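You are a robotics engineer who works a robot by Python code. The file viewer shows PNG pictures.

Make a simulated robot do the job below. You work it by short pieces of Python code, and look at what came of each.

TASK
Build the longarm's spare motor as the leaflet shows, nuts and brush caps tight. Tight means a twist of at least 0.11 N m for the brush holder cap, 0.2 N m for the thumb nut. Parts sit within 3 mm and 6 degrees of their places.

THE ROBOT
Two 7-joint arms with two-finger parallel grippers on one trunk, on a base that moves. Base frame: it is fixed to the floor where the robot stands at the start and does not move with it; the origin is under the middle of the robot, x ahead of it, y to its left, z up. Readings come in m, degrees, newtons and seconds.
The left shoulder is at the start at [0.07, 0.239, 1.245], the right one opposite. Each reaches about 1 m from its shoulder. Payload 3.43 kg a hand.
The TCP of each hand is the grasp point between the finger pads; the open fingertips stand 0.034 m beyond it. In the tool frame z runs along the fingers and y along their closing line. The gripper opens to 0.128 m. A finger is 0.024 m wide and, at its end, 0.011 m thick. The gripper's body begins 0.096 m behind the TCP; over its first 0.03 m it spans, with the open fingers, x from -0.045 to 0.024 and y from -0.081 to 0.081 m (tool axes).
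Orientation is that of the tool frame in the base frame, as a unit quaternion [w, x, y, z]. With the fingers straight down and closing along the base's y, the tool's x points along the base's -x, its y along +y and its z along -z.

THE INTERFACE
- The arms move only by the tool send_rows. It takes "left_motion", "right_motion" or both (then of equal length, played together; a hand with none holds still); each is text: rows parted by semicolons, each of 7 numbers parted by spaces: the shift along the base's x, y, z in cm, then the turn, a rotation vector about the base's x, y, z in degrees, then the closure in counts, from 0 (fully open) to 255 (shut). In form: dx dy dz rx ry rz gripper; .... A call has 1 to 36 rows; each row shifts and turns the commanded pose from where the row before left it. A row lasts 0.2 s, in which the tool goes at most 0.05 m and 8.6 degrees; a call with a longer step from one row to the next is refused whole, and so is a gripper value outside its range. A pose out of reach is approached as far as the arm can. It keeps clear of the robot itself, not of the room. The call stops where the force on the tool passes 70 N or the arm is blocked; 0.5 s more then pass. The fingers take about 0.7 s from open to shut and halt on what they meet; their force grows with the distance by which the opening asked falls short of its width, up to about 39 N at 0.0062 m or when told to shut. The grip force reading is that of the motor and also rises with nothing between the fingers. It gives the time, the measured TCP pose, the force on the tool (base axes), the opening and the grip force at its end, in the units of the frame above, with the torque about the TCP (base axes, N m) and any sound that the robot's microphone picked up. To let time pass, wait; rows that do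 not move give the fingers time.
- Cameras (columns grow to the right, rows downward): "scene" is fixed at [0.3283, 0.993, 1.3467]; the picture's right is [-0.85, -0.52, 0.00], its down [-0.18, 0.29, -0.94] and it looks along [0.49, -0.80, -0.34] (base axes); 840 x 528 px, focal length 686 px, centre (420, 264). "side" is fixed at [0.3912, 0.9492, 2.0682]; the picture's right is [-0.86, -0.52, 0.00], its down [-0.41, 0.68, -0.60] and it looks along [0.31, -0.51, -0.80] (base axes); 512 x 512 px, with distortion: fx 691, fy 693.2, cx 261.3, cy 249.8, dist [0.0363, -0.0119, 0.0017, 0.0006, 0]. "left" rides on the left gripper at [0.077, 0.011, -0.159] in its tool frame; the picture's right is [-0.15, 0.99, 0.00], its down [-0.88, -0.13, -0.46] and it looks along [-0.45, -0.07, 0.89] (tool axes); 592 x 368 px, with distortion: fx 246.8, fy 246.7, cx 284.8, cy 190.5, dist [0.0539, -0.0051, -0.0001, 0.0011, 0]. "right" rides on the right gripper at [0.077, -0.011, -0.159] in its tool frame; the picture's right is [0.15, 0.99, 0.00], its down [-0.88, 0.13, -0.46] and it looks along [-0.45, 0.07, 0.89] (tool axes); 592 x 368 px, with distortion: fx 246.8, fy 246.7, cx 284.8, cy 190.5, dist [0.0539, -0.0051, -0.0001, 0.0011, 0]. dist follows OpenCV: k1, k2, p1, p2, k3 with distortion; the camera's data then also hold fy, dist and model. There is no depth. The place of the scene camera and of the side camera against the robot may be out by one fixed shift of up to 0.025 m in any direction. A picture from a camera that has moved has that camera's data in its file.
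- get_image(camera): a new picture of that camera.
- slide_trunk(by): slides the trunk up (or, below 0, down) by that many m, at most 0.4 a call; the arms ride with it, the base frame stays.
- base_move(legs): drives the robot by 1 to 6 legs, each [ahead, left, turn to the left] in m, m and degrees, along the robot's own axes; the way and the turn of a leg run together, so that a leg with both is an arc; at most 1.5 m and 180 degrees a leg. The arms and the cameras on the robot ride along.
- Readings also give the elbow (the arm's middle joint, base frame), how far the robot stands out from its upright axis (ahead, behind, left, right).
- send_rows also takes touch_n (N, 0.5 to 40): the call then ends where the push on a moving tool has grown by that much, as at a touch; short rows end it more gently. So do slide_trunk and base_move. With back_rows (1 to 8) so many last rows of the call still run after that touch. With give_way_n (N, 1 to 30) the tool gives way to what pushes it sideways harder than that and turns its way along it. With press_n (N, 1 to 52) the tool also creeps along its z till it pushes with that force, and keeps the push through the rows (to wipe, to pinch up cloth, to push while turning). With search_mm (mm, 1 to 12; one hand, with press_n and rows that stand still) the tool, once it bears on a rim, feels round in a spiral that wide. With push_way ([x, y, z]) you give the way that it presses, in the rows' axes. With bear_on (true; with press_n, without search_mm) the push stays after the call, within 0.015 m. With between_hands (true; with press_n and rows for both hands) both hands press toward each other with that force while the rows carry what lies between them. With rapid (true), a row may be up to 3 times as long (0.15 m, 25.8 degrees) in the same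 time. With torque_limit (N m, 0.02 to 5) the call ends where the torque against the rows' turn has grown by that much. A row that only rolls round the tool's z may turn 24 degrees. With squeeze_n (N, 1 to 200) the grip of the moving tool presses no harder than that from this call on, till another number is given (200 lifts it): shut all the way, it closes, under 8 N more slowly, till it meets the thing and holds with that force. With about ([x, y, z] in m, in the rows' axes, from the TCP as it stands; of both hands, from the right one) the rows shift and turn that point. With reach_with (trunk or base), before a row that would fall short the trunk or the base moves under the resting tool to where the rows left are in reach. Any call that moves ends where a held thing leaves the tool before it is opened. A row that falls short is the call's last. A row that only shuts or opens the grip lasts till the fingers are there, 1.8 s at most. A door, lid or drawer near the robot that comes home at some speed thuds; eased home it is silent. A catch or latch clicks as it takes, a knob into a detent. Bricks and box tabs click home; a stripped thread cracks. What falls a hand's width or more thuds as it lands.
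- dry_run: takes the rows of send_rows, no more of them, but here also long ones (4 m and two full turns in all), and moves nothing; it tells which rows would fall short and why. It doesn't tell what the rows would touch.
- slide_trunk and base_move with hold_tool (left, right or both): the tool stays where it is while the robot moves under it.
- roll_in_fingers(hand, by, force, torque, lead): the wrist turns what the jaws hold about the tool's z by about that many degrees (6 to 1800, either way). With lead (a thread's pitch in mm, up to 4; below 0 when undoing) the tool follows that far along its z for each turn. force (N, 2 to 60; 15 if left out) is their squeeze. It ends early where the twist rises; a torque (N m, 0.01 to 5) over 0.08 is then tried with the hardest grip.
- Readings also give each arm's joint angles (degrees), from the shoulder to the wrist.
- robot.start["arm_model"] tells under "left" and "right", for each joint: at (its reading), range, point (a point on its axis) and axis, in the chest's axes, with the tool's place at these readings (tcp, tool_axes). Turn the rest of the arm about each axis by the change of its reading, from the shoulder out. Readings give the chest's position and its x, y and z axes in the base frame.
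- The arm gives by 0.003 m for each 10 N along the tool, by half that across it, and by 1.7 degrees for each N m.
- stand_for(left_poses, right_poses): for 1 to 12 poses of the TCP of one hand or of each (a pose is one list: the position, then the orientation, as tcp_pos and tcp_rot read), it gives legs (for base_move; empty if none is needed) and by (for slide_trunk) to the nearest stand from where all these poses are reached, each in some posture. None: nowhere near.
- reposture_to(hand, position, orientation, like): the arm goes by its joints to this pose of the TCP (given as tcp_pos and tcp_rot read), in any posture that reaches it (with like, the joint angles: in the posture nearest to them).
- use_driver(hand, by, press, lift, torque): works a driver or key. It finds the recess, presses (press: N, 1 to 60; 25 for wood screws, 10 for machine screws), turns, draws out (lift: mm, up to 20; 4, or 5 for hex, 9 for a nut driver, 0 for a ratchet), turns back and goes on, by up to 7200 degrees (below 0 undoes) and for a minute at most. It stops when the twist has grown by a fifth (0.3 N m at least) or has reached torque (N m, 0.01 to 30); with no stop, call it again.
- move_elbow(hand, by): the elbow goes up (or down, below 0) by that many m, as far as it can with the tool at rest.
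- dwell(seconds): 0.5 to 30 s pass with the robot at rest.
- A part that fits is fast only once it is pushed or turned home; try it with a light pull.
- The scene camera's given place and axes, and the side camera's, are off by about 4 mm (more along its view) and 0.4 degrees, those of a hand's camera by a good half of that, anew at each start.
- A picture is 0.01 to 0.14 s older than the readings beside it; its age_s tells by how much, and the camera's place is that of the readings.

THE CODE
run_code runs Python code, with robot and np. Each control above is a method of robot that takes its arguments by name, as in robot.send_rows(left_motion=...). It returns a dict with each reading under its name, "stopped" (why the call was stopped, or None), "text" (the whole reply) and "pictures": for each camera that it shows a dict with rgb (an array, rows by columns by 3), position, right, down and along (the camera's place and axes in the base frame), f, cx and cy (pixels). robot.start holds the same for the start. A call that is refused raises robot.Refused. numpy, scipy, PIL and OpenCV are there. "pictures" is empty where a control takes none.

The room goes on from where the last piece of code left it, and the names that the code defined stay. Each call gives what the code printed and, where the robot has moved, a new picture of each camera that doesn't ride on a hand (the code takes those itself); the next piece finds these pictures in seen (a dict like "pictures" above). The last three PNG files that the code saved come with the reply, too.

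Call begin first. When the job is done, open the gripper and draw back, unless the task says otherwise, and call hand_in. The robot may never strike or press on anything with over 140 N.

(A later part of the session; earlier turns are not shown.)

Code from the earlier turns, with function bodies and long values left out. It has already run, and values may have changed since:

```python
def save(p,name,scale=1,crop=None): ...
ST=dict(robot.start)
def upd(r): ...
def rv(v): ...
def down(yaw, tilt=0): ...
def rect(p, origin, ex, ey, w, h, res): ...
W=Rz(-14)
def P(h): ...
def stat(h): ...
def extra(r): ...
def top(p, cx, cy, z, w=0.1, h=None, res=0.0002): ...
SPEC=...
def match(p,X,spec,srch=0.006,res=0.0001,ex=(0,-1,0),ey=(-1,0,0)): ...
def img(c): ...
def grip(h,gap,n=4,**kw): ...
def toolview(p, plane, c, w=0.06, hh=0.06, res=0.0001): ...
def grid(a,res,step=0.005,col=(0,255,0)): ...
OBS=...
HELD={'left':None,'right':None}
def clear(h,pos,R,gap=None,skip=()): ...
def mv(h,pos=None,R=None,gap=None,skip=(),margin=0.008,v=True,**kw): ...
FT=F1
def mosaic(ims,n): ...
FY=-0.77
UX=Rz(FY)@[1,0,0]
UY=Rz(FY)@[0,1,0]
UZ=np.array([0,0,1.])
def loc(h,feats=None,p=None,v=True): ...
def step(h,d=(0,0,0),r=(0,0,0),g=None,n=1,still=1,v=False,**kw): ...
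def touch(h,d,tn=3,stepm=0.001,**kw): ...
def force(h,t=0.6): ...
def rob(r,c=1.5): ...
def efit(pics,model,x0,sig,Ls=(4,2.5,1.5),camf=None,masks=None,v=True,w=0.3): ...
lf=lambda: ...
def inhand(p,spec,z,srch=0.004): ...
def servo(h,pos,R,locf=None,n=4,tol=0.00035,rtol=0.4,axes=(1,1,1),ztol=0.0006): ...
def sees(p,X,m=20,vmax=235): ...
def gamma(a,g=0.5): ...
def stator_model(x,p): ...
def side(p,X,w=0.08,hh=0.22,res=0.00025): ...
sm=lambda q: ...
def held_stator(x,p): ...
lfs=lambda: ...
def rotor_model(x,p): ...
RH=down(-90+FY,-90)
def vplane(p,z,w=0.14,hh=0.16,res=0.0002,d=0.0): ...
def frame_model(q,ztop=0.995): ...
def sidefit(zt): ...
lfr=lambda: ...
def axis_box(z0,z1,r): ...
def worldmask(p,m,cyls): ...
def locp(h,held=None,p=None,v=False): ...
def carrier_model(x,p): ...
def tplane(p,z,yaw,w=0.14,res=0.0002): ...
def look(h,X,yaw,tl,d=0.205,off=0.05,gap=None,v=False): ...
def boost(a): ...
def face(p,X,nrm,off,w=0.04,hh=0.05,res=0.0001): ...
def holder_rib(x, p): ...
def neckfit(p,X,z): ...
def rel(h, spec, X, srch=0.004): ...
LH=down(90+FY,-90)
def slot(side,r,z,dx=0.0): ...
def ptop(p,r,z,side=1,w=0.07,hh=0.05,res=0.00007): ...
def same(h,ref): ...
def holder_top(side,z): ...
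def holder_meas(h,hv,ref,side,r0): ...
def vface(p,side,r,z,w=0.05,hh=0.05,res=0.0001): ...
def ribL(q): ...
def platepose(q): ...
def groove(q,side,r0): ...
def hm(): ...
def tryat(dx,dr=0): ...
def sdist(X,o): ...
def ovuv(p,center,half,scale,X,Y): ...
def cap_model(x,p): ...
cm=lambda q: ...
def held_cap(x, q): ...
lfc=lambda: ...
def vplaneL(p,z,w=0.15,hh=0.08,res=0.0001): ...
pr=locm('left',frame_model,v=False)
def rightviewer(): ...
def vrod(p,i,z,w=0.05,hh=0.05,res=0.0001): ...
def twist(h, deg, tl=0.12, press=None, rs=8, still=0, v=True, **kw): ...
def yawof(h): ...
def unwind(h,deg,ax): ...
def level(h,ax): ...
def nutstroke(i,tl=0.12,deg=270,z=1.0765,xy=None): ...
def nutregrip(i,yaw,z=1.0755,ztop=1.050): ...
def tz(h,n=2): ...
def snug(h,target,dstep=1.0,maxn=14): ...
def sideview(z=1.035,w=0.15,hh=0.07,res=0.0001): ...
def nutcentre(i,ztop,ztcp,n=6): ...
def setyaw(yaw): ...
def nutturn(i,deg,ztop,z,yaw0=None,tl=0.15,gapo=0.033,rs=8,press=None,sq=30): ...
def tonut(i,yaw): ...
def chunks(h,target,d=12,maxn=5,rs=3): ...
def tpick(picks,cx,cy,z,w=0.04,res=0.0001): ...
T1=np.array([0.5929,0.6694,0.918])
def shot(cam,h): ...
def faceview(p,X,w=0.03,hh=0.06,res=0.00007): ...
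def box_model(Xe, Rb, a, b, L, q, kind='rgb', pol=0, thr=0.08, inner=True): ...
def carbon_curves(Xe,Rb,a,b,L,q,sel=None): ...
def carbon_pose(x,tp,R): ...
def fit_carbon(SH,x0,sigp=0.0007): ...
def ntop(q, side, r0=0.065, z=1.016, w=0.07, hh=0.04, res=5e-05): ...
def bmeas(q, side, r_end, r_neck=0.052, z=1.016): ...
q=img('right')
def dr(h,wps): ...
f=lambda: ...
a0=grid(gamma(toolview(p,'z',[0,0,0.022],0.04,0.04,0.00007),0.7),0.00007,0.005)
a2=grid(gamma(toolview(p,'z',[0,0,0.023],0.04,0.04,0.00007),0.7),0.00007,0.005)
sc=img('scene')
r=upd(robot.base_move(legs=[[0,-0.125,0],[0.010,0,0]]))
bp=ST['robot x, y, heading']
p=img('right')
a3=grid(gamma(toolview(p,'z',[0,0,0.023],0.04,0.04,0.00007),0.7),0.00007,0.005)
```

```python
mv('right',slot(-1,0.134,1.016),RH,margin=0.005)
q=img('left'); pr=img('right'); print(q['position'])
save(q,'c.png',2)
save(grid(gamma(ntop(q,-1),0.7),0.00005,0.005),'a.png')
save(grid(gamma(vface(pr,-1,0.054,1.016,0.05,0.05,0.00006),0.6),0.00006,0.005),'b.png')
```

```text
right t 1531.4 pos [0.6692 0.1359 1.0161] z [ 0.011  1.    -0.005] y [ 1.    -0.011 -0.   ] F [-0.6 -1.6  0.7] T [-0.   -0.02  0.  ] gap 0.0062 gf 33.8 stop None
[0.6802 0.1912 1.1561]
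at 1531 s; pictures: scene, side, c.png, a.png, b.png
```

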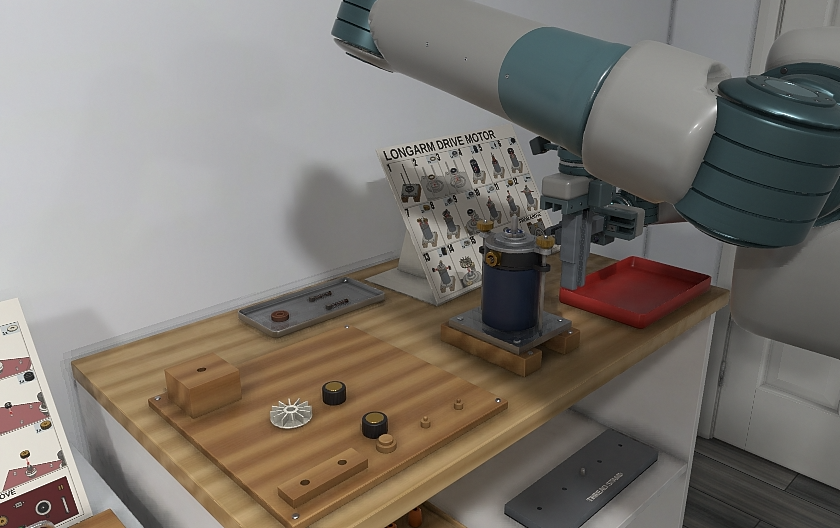

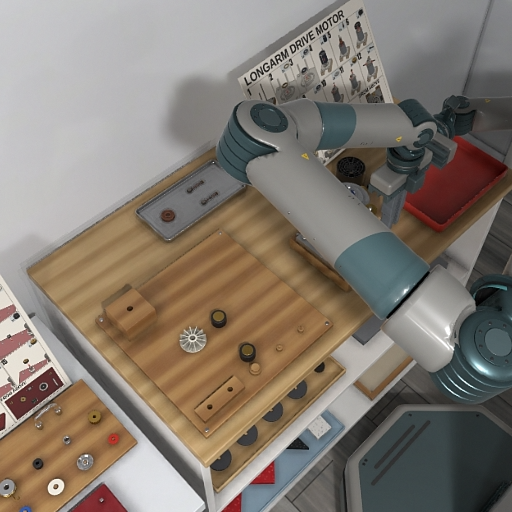

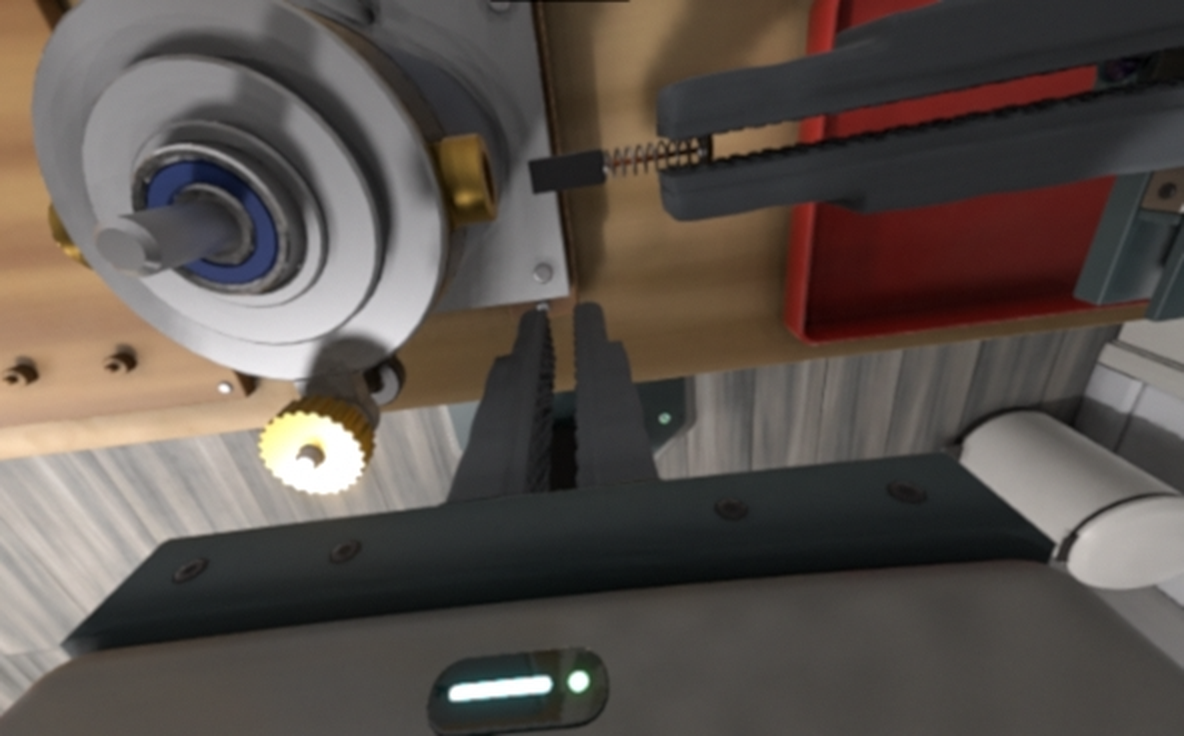

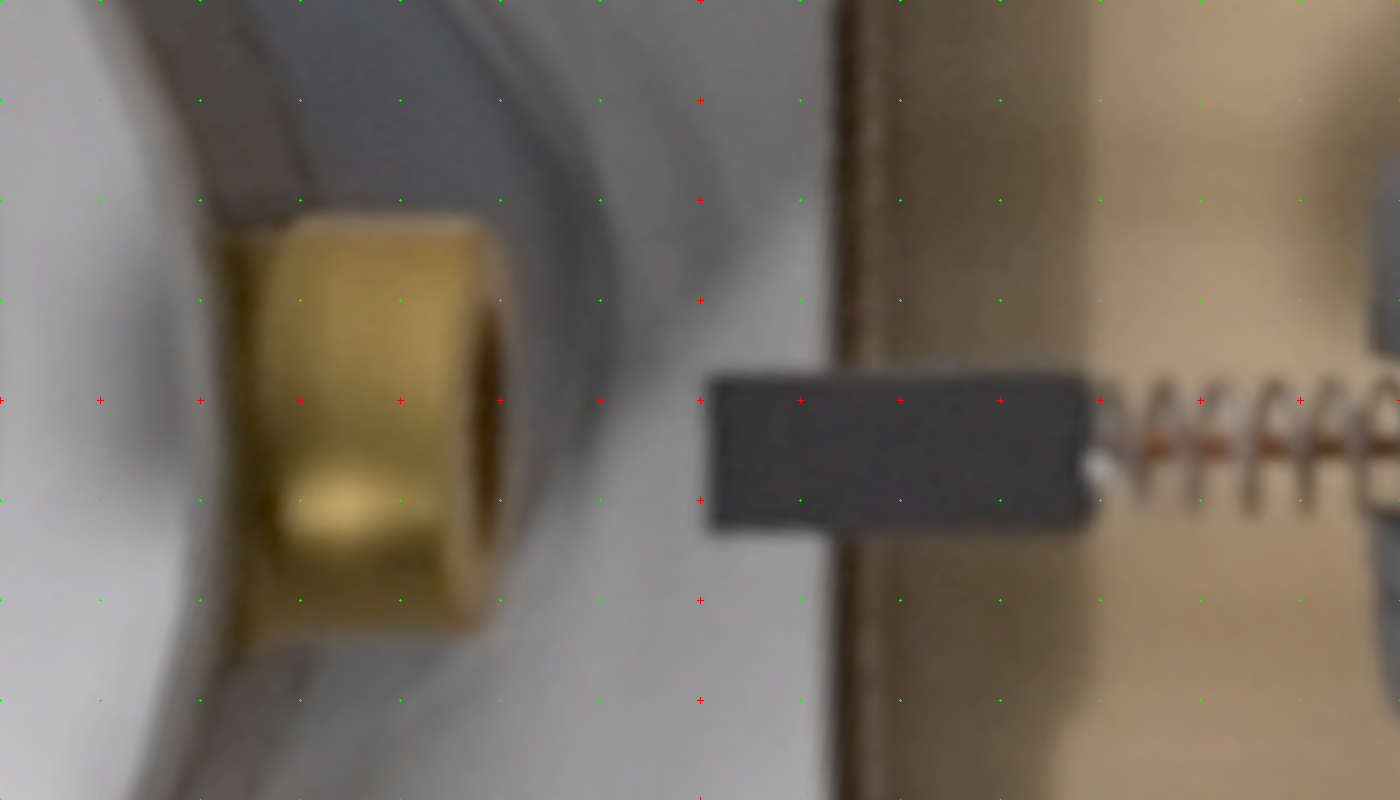

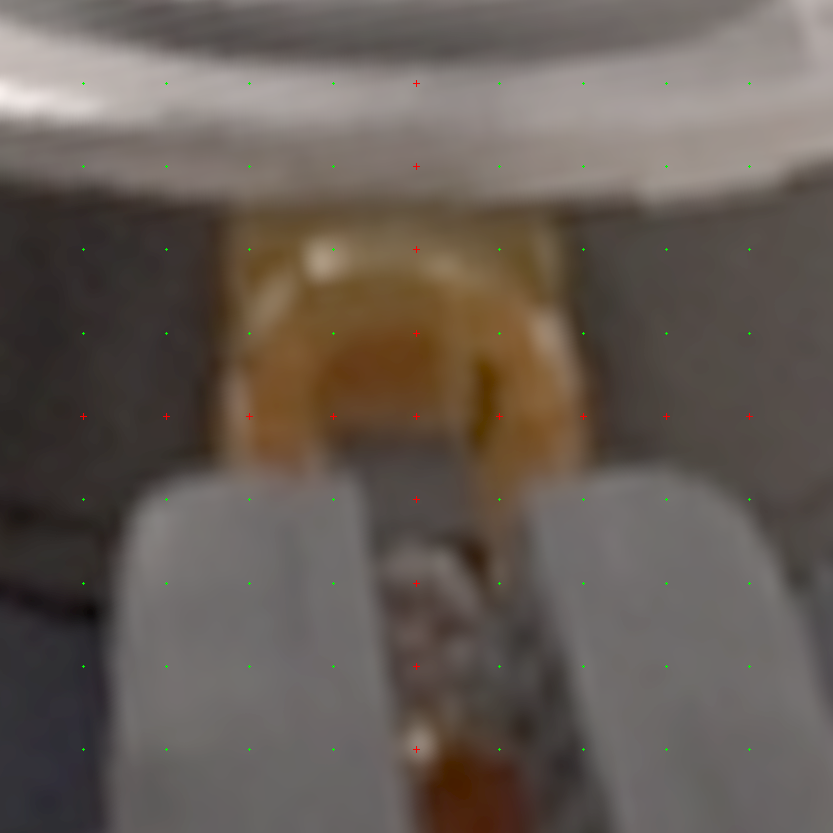

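```python
x,m=bmeas(q,-1,0.0655,r_neck=0.054)
step('right',-UX*(x[1]-x[4])*0.8+UY*0.009,n=5,still=2)
q=img('left'); pr=img('right'); x,m=bmeas(q,-1,0.0565,r_neck=0.054); stat('right')
save(grid(gamma(ntop(q,-1,hh=0.03),0.7),0.00005,0.005),'a.png')
save(grid(boost(vface(pr,-1,0.054,1.016,0.036,0.036,0.00005)),0.00005,0.002),'b.png')
```

```text
carbon end r 65.6 dx -2.41 hw 3.88 | neck dx -1.40 R 10.31 | rel dx -1.01
carbon end r 56.5 dx -1.70 hw 3.87 | neck dx -1.20 R 10.32 | rel dx -0.50
right t 1532.9 pos [0.6691 0.1435 1.0163] z [ 0.01   1.    -0.008] y [ 1.    -0.01  -0.001] F [-0.3  0.2  0.7] T [ 0.   -0.01  0.  ] gap 0.0062 gf 34.0 stop None
at 1533 s; pictures: scene, side, a.png, b.png
```

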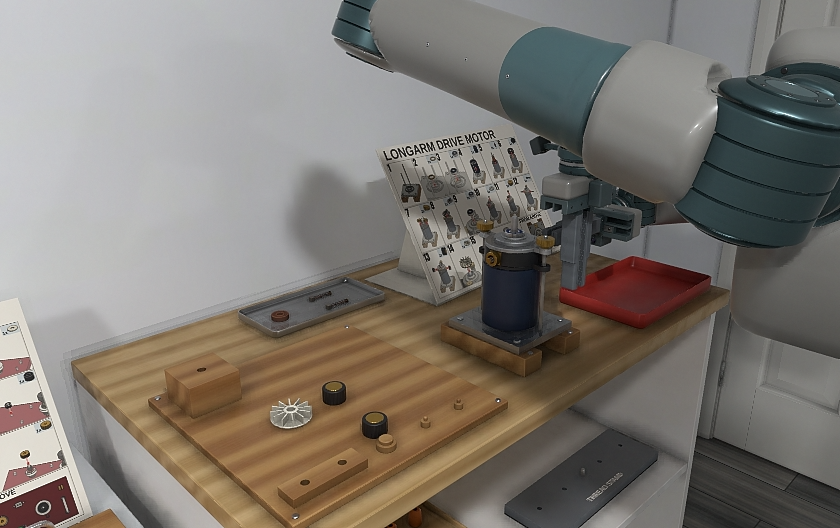

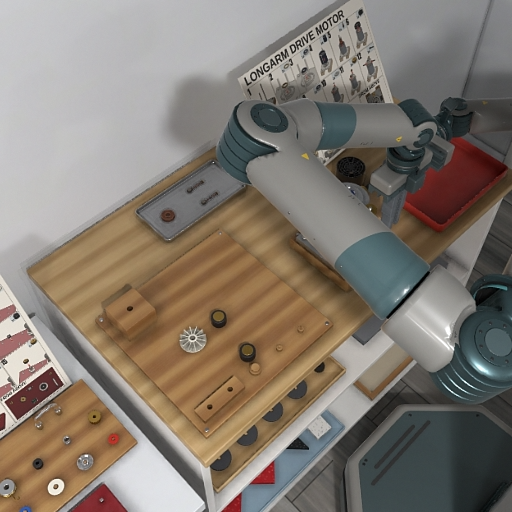

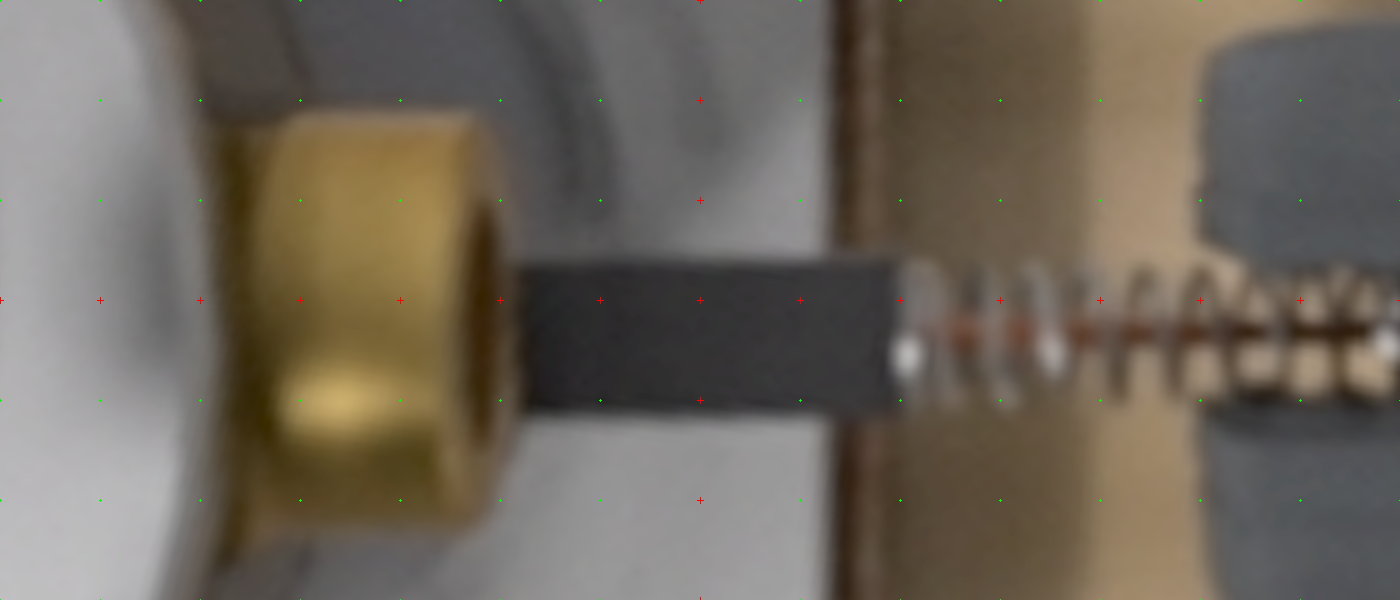

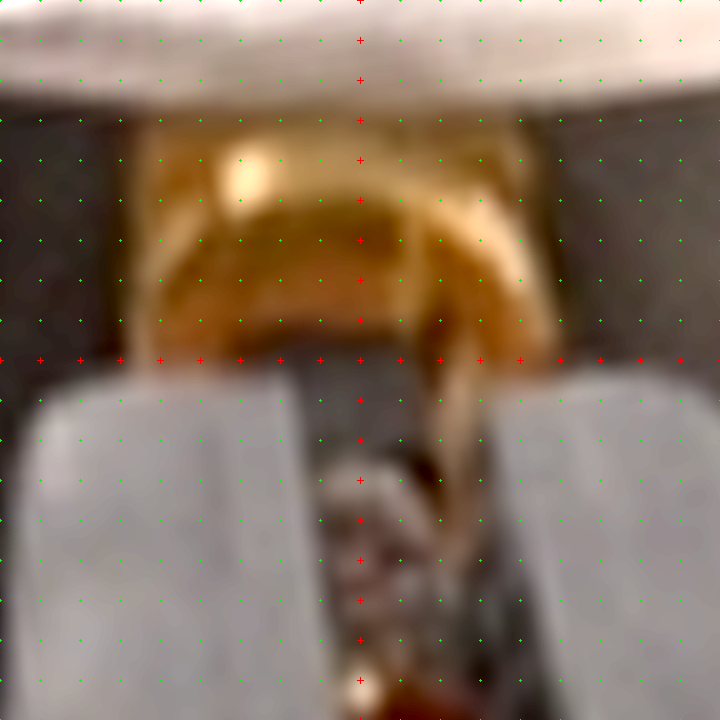

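```python
step('right',UX*0.0006,still=2)
q=img('left'); x,m=bmeas(q,-1,0.0565,r_neck=0.054)
touch('right',UY*0.008,4,0.0005); print(force('right'))
q=img('left'); a1=grid(gamma(ntop(q,-1,hh=0.03),0.7),0.00005,0.005)
if not ST['stopped']:
    touch('right',UY*0.009,4,0.0005); print(force('right'))
q=img('left'); a2=grid(gamma(ntop(q,-1,hh=0.03),0.7),0.00005,0.005)
save(mosaic([a1,a2],1),'a.png')
```

```text
carbon end r 56.7 dx -1.23 hw 3.85 | neck dx -1.24 R 10.35 | rel dx 0.01
right t 1537.5 pos [0.6708 0.1512 1.0163] z [ 0.008  1.    -0.006] y [ 1.    -0.008 -0.001] F [ 0.2 -0.8  0.4] T [ 0.04 -0.02  0.01] gap 0.0062 gf 33.7 stop None
(array([ 0.5091, -0.3884, -0.3   ]), array([-0.0073,  0.0291,  0.02  ]))
right t 1542.0 pos [0.6707 0.1607 1.0165] z [ 0.008  1.    -0.006] y [ 1.    -0.008 -0.001] F [-0.5 -0.3  1.4] T [ 0.08  0.02 -0.01] gap 0.0062 gf 33.3 stop None
(array([ 0.9456, -0.4857,  1.4   ]), array([ 0.0388,  0.0097, -0.03  ]))
at 1543 s; pictures: scene, side, a.png
```

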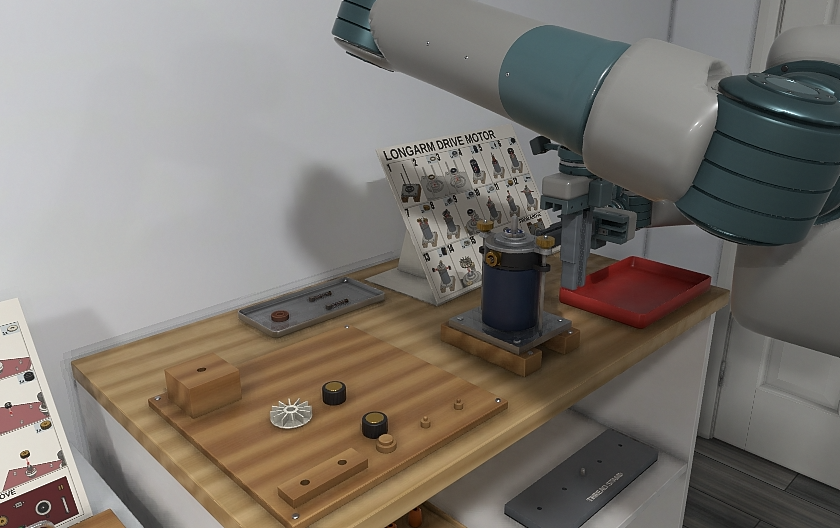

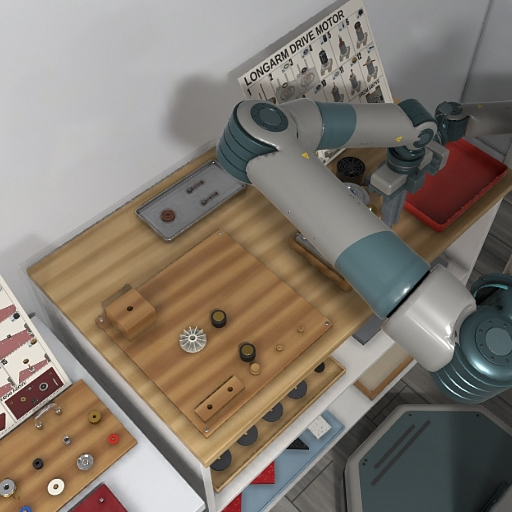

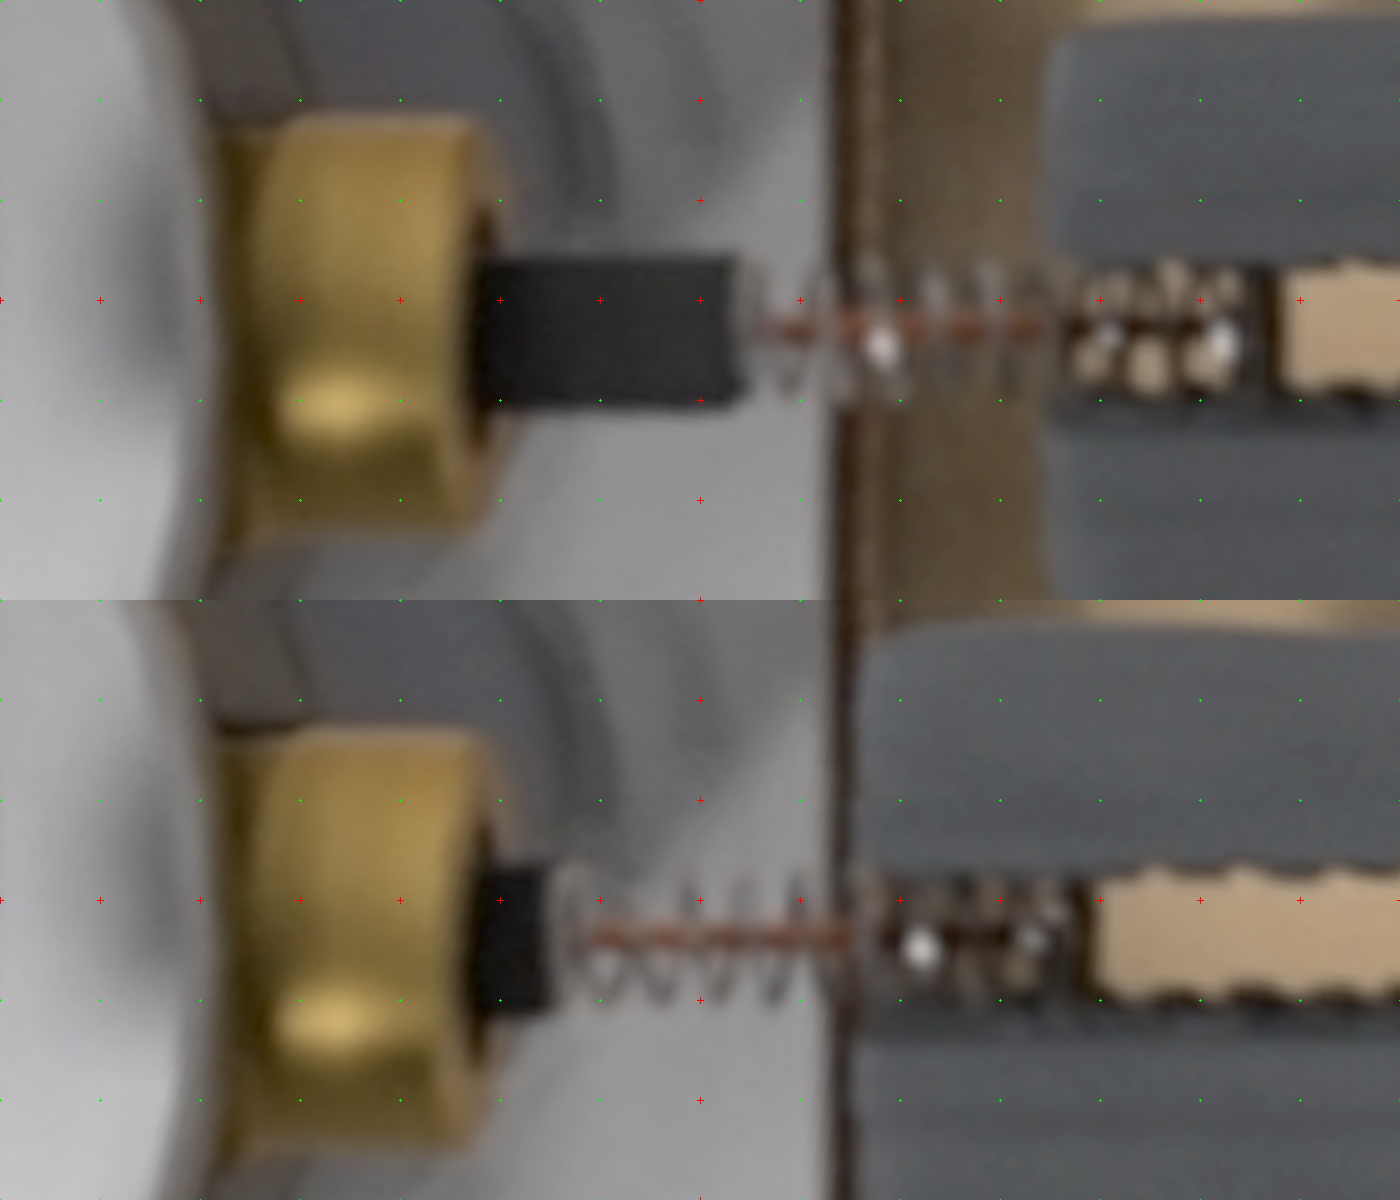

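```python
touch('right',UY*0.0165+UX*0.0004+UZ*0.0003,5,0.0007); print(force('right'))
q=img('left'); a1=grid(gamma(ntop(q,-1,hh=0.026),0.7),0.00005,0.005)
grip('right',0.02,n=4); step('right',-UY*0.02,n=4,still=1); HELD['right']=None
grip('right',0,n=5); stat('right')
q=img('left'); a2=grid(gamma(ntop(q,-1,hh=0.026),0.7),0.00005,0.005)
save(mosaic([a1,a2],1),'a.png')
```

```text
right t 1547.9 pos [0.6721 0.1786 1.0165] z [ 0.009  1.    -0.007] y [ 1.    -0.009 -0.   ] F [ 0.3 -0.8  0.7] T [-0.01 -0.01  0.  ] gap 0.0062 gf 33.6 stop None
(array([ 0.0237, -0.9217, -1.    ]), array([ 0.0145, -0.017 , -0.03  ]))
right t 1552.7 pos [0.67   0.16   1.0169] z [ 0.01   1.    -0.002] y [ 1.    -0.01  -0.004] F [0.8 0.3 0.3] T [ 0.01  0.01 -0.01] gap 0.0 gf 30.2 stop None
at 1553 s; pictures: scene, side, a.png
```

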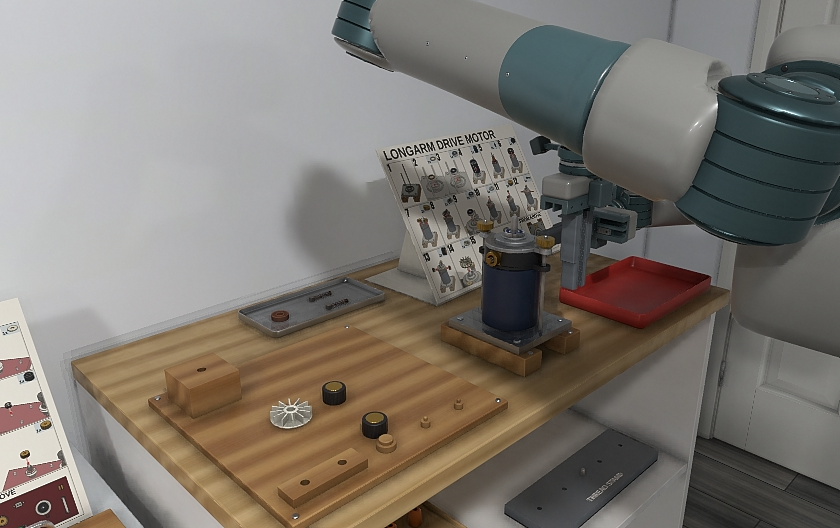

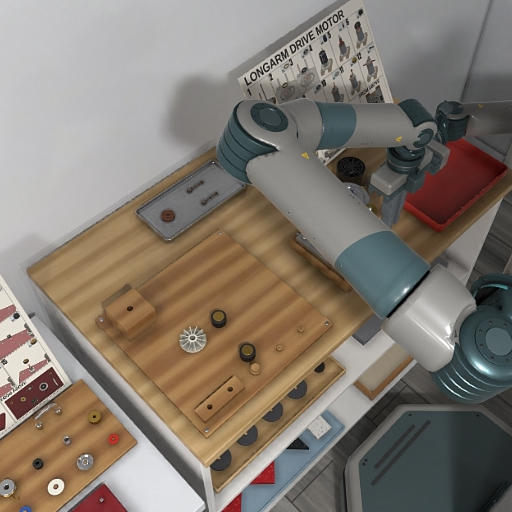

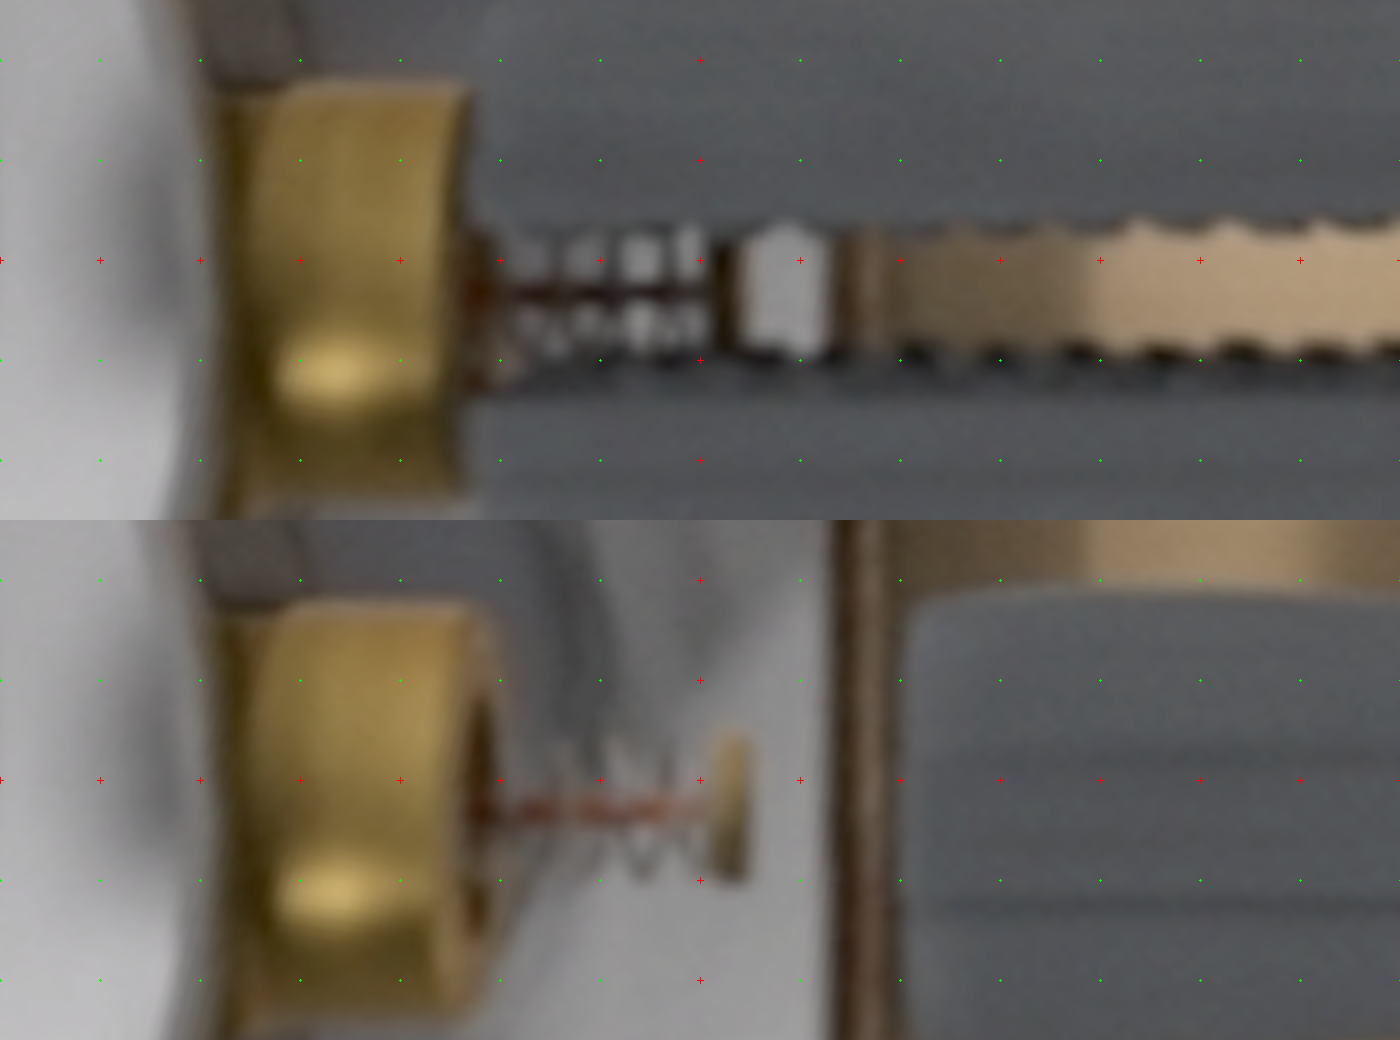

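```python
touch('right',UY*0.0165+UX*0.0012,4,0.0006); print(force('right'))
q=img('left'); a1=grid(gamma(ntop(q,-1,hh=0.026),0.7),0.00005,0.005)
step('right',-UY*0.004,n=6,still=1); step('right',-UY*0.016,n=3,still=1)
q=img('left'); a2=grid(gamma(ntop(q,-1,hh=0.026),0.7),0.00005,0.005)
save(mosaic([a1,a2],1),'a.png')
```

```text
right t 1558.5 pos [0.6708 0.1748 1.0171] z [ 0.008  1.    -0.003] y [ 1.    -0.008 -0.006] F [-0.3 -3.2  0.5] T [0.   0.   0.02] gap 0.0 gf 30.3 stop None
(array([ 0.4097, -4.1234,  0.3   ]), array([ 0.0073, -0.0291,  0.02  ]))
at 1562 s; pictures: scene, side, a.png
```

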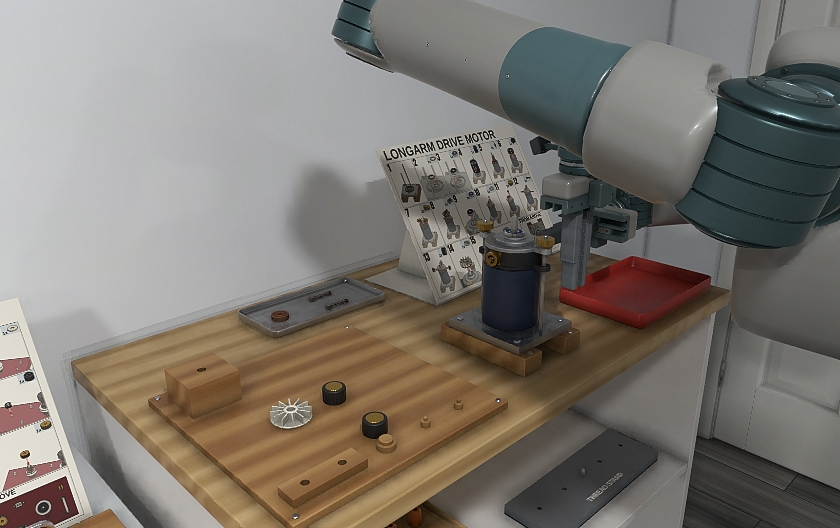

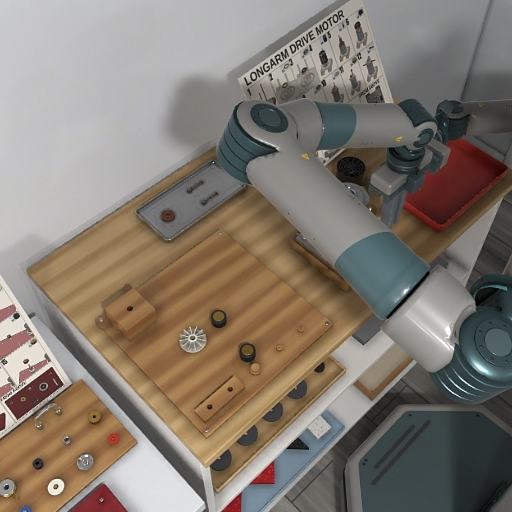

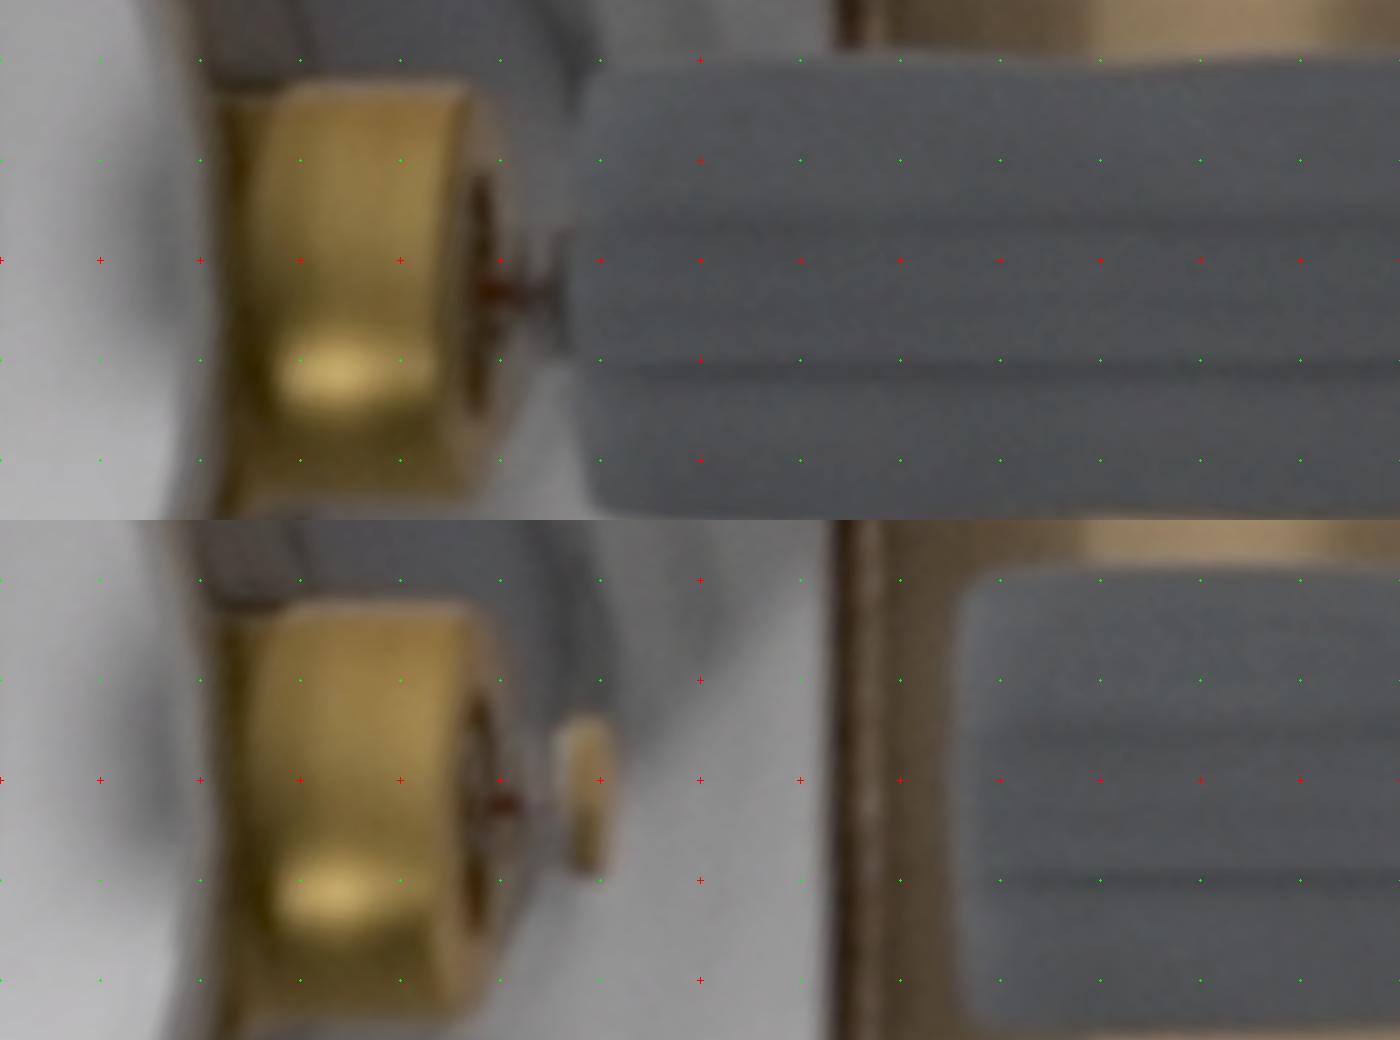

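```python
OBS['neckR']=('c',*slot(-1,0.049,0)[:2],0.013,1.027)
mv('right',slot(-1,0.17,1.04),RH,gap=0.01,v=False)
mv('left',[0.605,0.206,1.15],down(180),v=False)
mv('left',[0.61,0.40,1.15],down(150),gap=0.045,v=False)
mv('left',[0.625,0.57,1.03],down(90),v=False)
K2=FT['cap2'].copy()
mv('left',[K2[0],K2[1],0.945],down(90),v=False)
p=loc('left'); print(match(p,K2,SPEC['cap']))
save(grid(gamma(top(p,K2[0]-0.005,K2[1],K2[2],0.09,res=0.0001),0.7),0.0001,0.01),'a.png')
for yw in(90,60,30,0,120): print(yw,sorted([(round(v,4),k) for k,v in clear('left',np.array([K2[0],K2[1],0.914]),down(yw),0.040,('cap2',)).items()])[:3])
```

```text
loc ['cap1', 'cap2', 'fan'] corr [-0.3  0.4  0.5] tp [0.6225 0.5931 0.946 ] res 0.5
(array([0.6251, 0.5928, 0.8921]), 0.9631016850471497)
90 [(-0.008, 'pegS'), (0.008, 'board'), (0.02, 'table')]
60 [(-0.008, 'pegS'), (0.008, 'board'), (0.02, 'table')]
30 [(0.0005, 'pegS'), (0.008, 'board'), (0.02, 'table')]
0 [(0.008, 'board'), (0.0121, 'pegS'), (0.02, 'table')]
120 [(-0.0021, 'pegS'), (0.008, 'board'), (0.02, 'table')]
at 1569 s; pictures: scene, side, a.png
```

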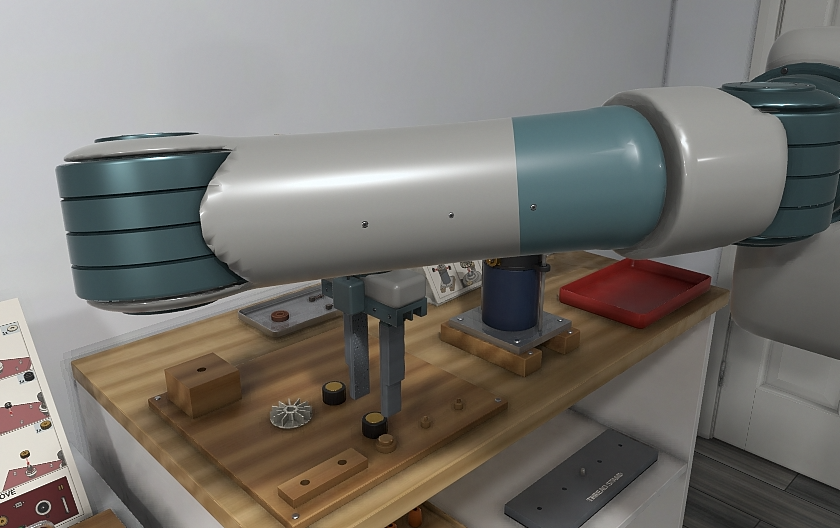

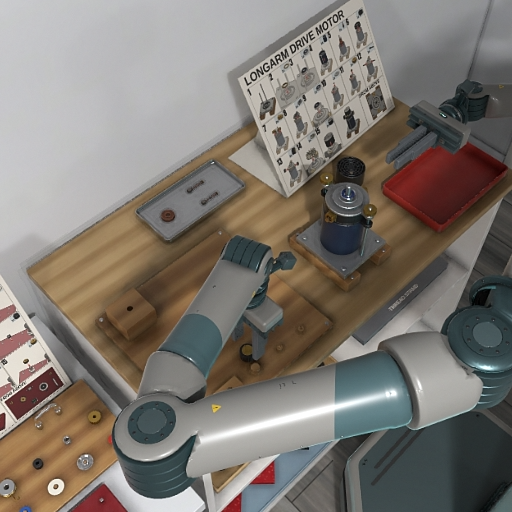

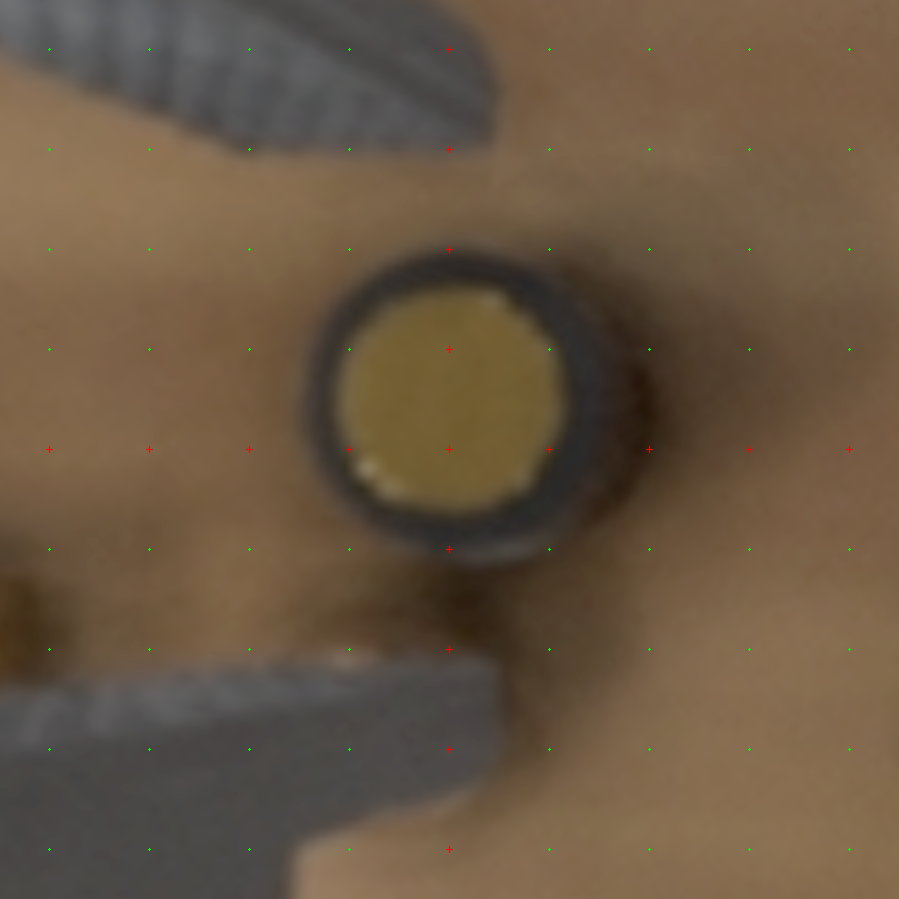

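```python
mv('left',[K2[0],K2[1],0.94],down(0),gap=0.042,v=False)
p=loc('left')
step('left',np.array([K2[0],K2[1],0.9135])-p['tp'],n=4,still=2)
p=servo('left',[K2[0],K2[1],0.913],down(0),n=5,tol=0.0003,ztol=0.001)
zK=p['tp'][2]-K2[2]; o=inhand(p,SPEC['cap'],zK)
grip('left',0,n=6,squeeze_n=30); stat('left')
p=loc('left'); zK=p['tp'][2]-K2[2]; o=inhand(p,SPEC['cap'],zK)
step('left',[0,0,0.005],n=3); step('left',[0,0,0.04],n=2); stat('left')
FT.pop('cap2'); OBS.pop('cap2')
p=img('left'); oK=inhand(p,SPEC['cap'],zK)
save(grid(gamma(toolview(p,'z',[0,0,zK],0.06,0.05,0.0001),0.7),0.0001,0.005),'a.png')
sc=img('scene'); save(sc,'s.png',8,(330,355,430,455))
```

```text
loc ['cap2'] corr [0.2 0.  0.1] tp [0.6248 0.5947 0.941 ] res 0.02
 servo 0 err mm [-0.11  0.41  0.19] deg [-0.21 -0.29  0.15]
 servo 2 err mm [ 0.06  0.04 -0.16] deg [0.27 0.05 0.24]
in hand [-0.1   0.1  21.01] 0.97
left t 1577.0 pos [0.6253 0.5929 0.9131] z [ 0.002  0.    -1.   ] y [0.004 1.    0.   ] F [0.8 0.2 0.6] T [-0.01 -0.01  0.03] gap 0.0299 gf 27.5 stop None
loc ['cap2'] corr [-0.6 -0.5 -0.2] tp [0.6247 0.5928 0.9133] res 0.04
in hand [-0.4   0.1  21.17] 0.97
left t 1579.1 pos [0.6262 0.5922 0.9582] z [ 0.002  0.    -1.   ] y [0.004 1.    0.   ] F [-0.5 -0.8  0.1] T [-0.03  0.   -0.01] gap 0.0299 gf 26.7 stop None
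in hand [-0.4   0.1  21.17] 0.97
at 1579 s; pictures: scene, side, a.png, s.png
```

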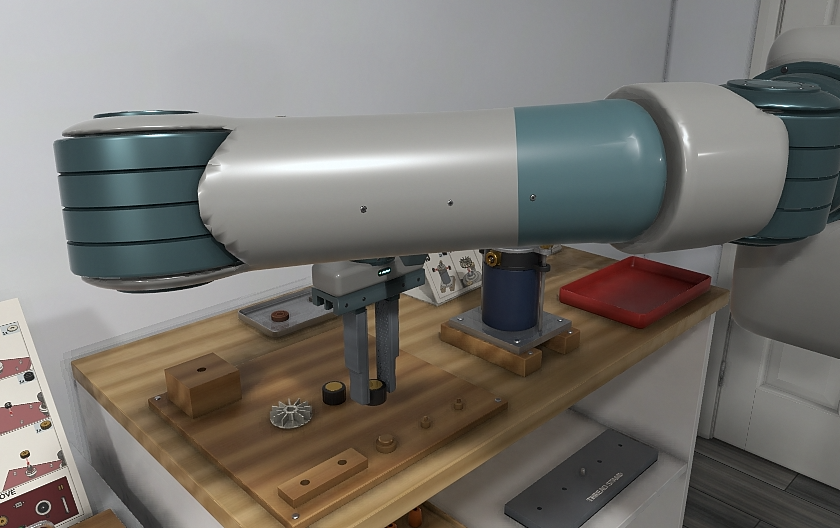

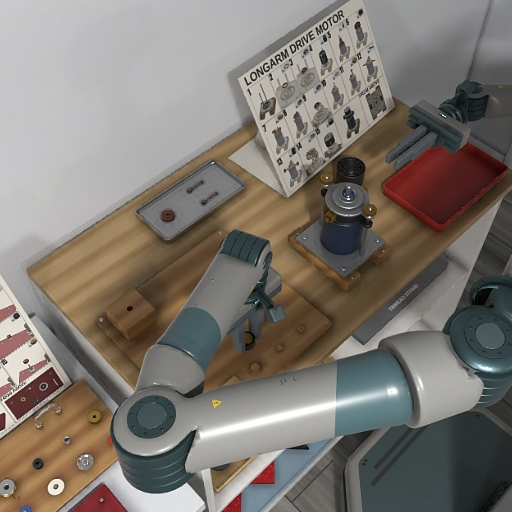

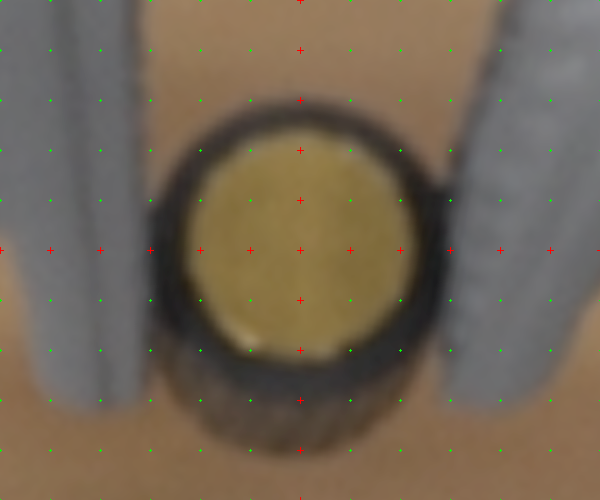

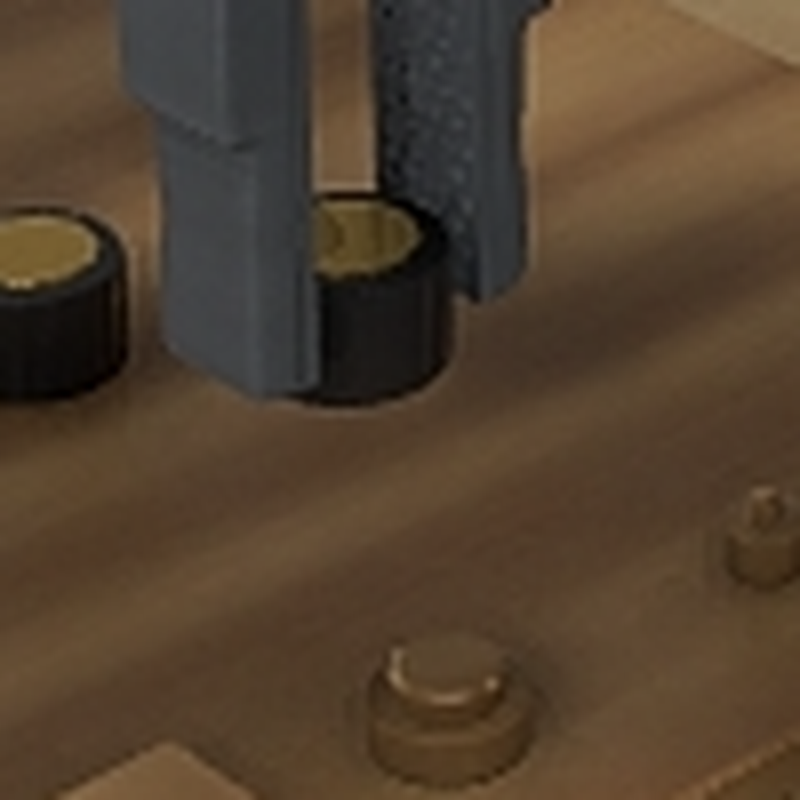

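```python
HELD['left']=np.array([[0.0155*np.cos(a),0.0155*np.sin(a),z] for a in np.linspace(0,2*np.pi,12,endpoint=False) for z in(0.025,0.042)])
mv('left',[0.65,0.56,1.10],down(90,-10),v=False)
mv('left',[0.675,0.50,1.12],down(90,-55),v=False)
mv('left',slot(1,0.19,1.07),LH,v=False)
mv('right',slot(-1,0.16,1.11),RH,v=False)
mv('right',[0.672,0.12,1.13],down(-90,-50),v=False)
mv('right',[0.65,0.15,1.16],down(-110,0),v=False)
mv('right',[0.605,0.22,1.16],down(-180,0),v=False)
mv('right',[0.602,0.322,1.15],down(-180,0),v=False)
mv('right',[0.602,0.322,0.995],down(-180+FY,0))
def LR(a): return LH@rv([0,0,a])
def RRr(a): return RH@rv([0,0,a])
mv('left',slot(1,0.15,1.04),LR(-90),v=False)
mv('left',slot(1,0.116,1.016),LR(-90))
print(ST['left_joint angles'],ST["left joints allow a turn about the tool's z of"])
q=img('right'); pl=img('left')
save(grid(gamma(ntop(q,1,r0=0.07,w=0.075,hh=0.05),0.7),0.00005,0.005),'a.png')
save(grid(gamma(vface(pl,1,0.054,1.016,0.07,0.06,0.00007),0.6),0.00007,0.005),'b.png')
```

```text
right t 1597.2 pos [0.6006 0.3211 0.9961] z [ 0.    -0.004 -1.   ] y [-0.008 -1.     0.004] F [-0.2 -0.1 -0.9] T [ 0.01 -0.01  0.02] gap 0.01 gf 0.1 stop None
left t 1601.9 pos [0.6746 0.3845 1.0184] z [-0.01  -1.    -0.003] y [ 0.002 -0.003  1.   ] F [-0.4  0.2  0.2] T [-0.   -0.02 -0.05] gap 0.0299 gf 26.8 stop None
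[71.0, 59.7, -101.4, 113.6, 8.8, 37.4, -36.1] [200.0, -240.0]
at 1602 s; pictures: scene, side, a.png, b.png
```

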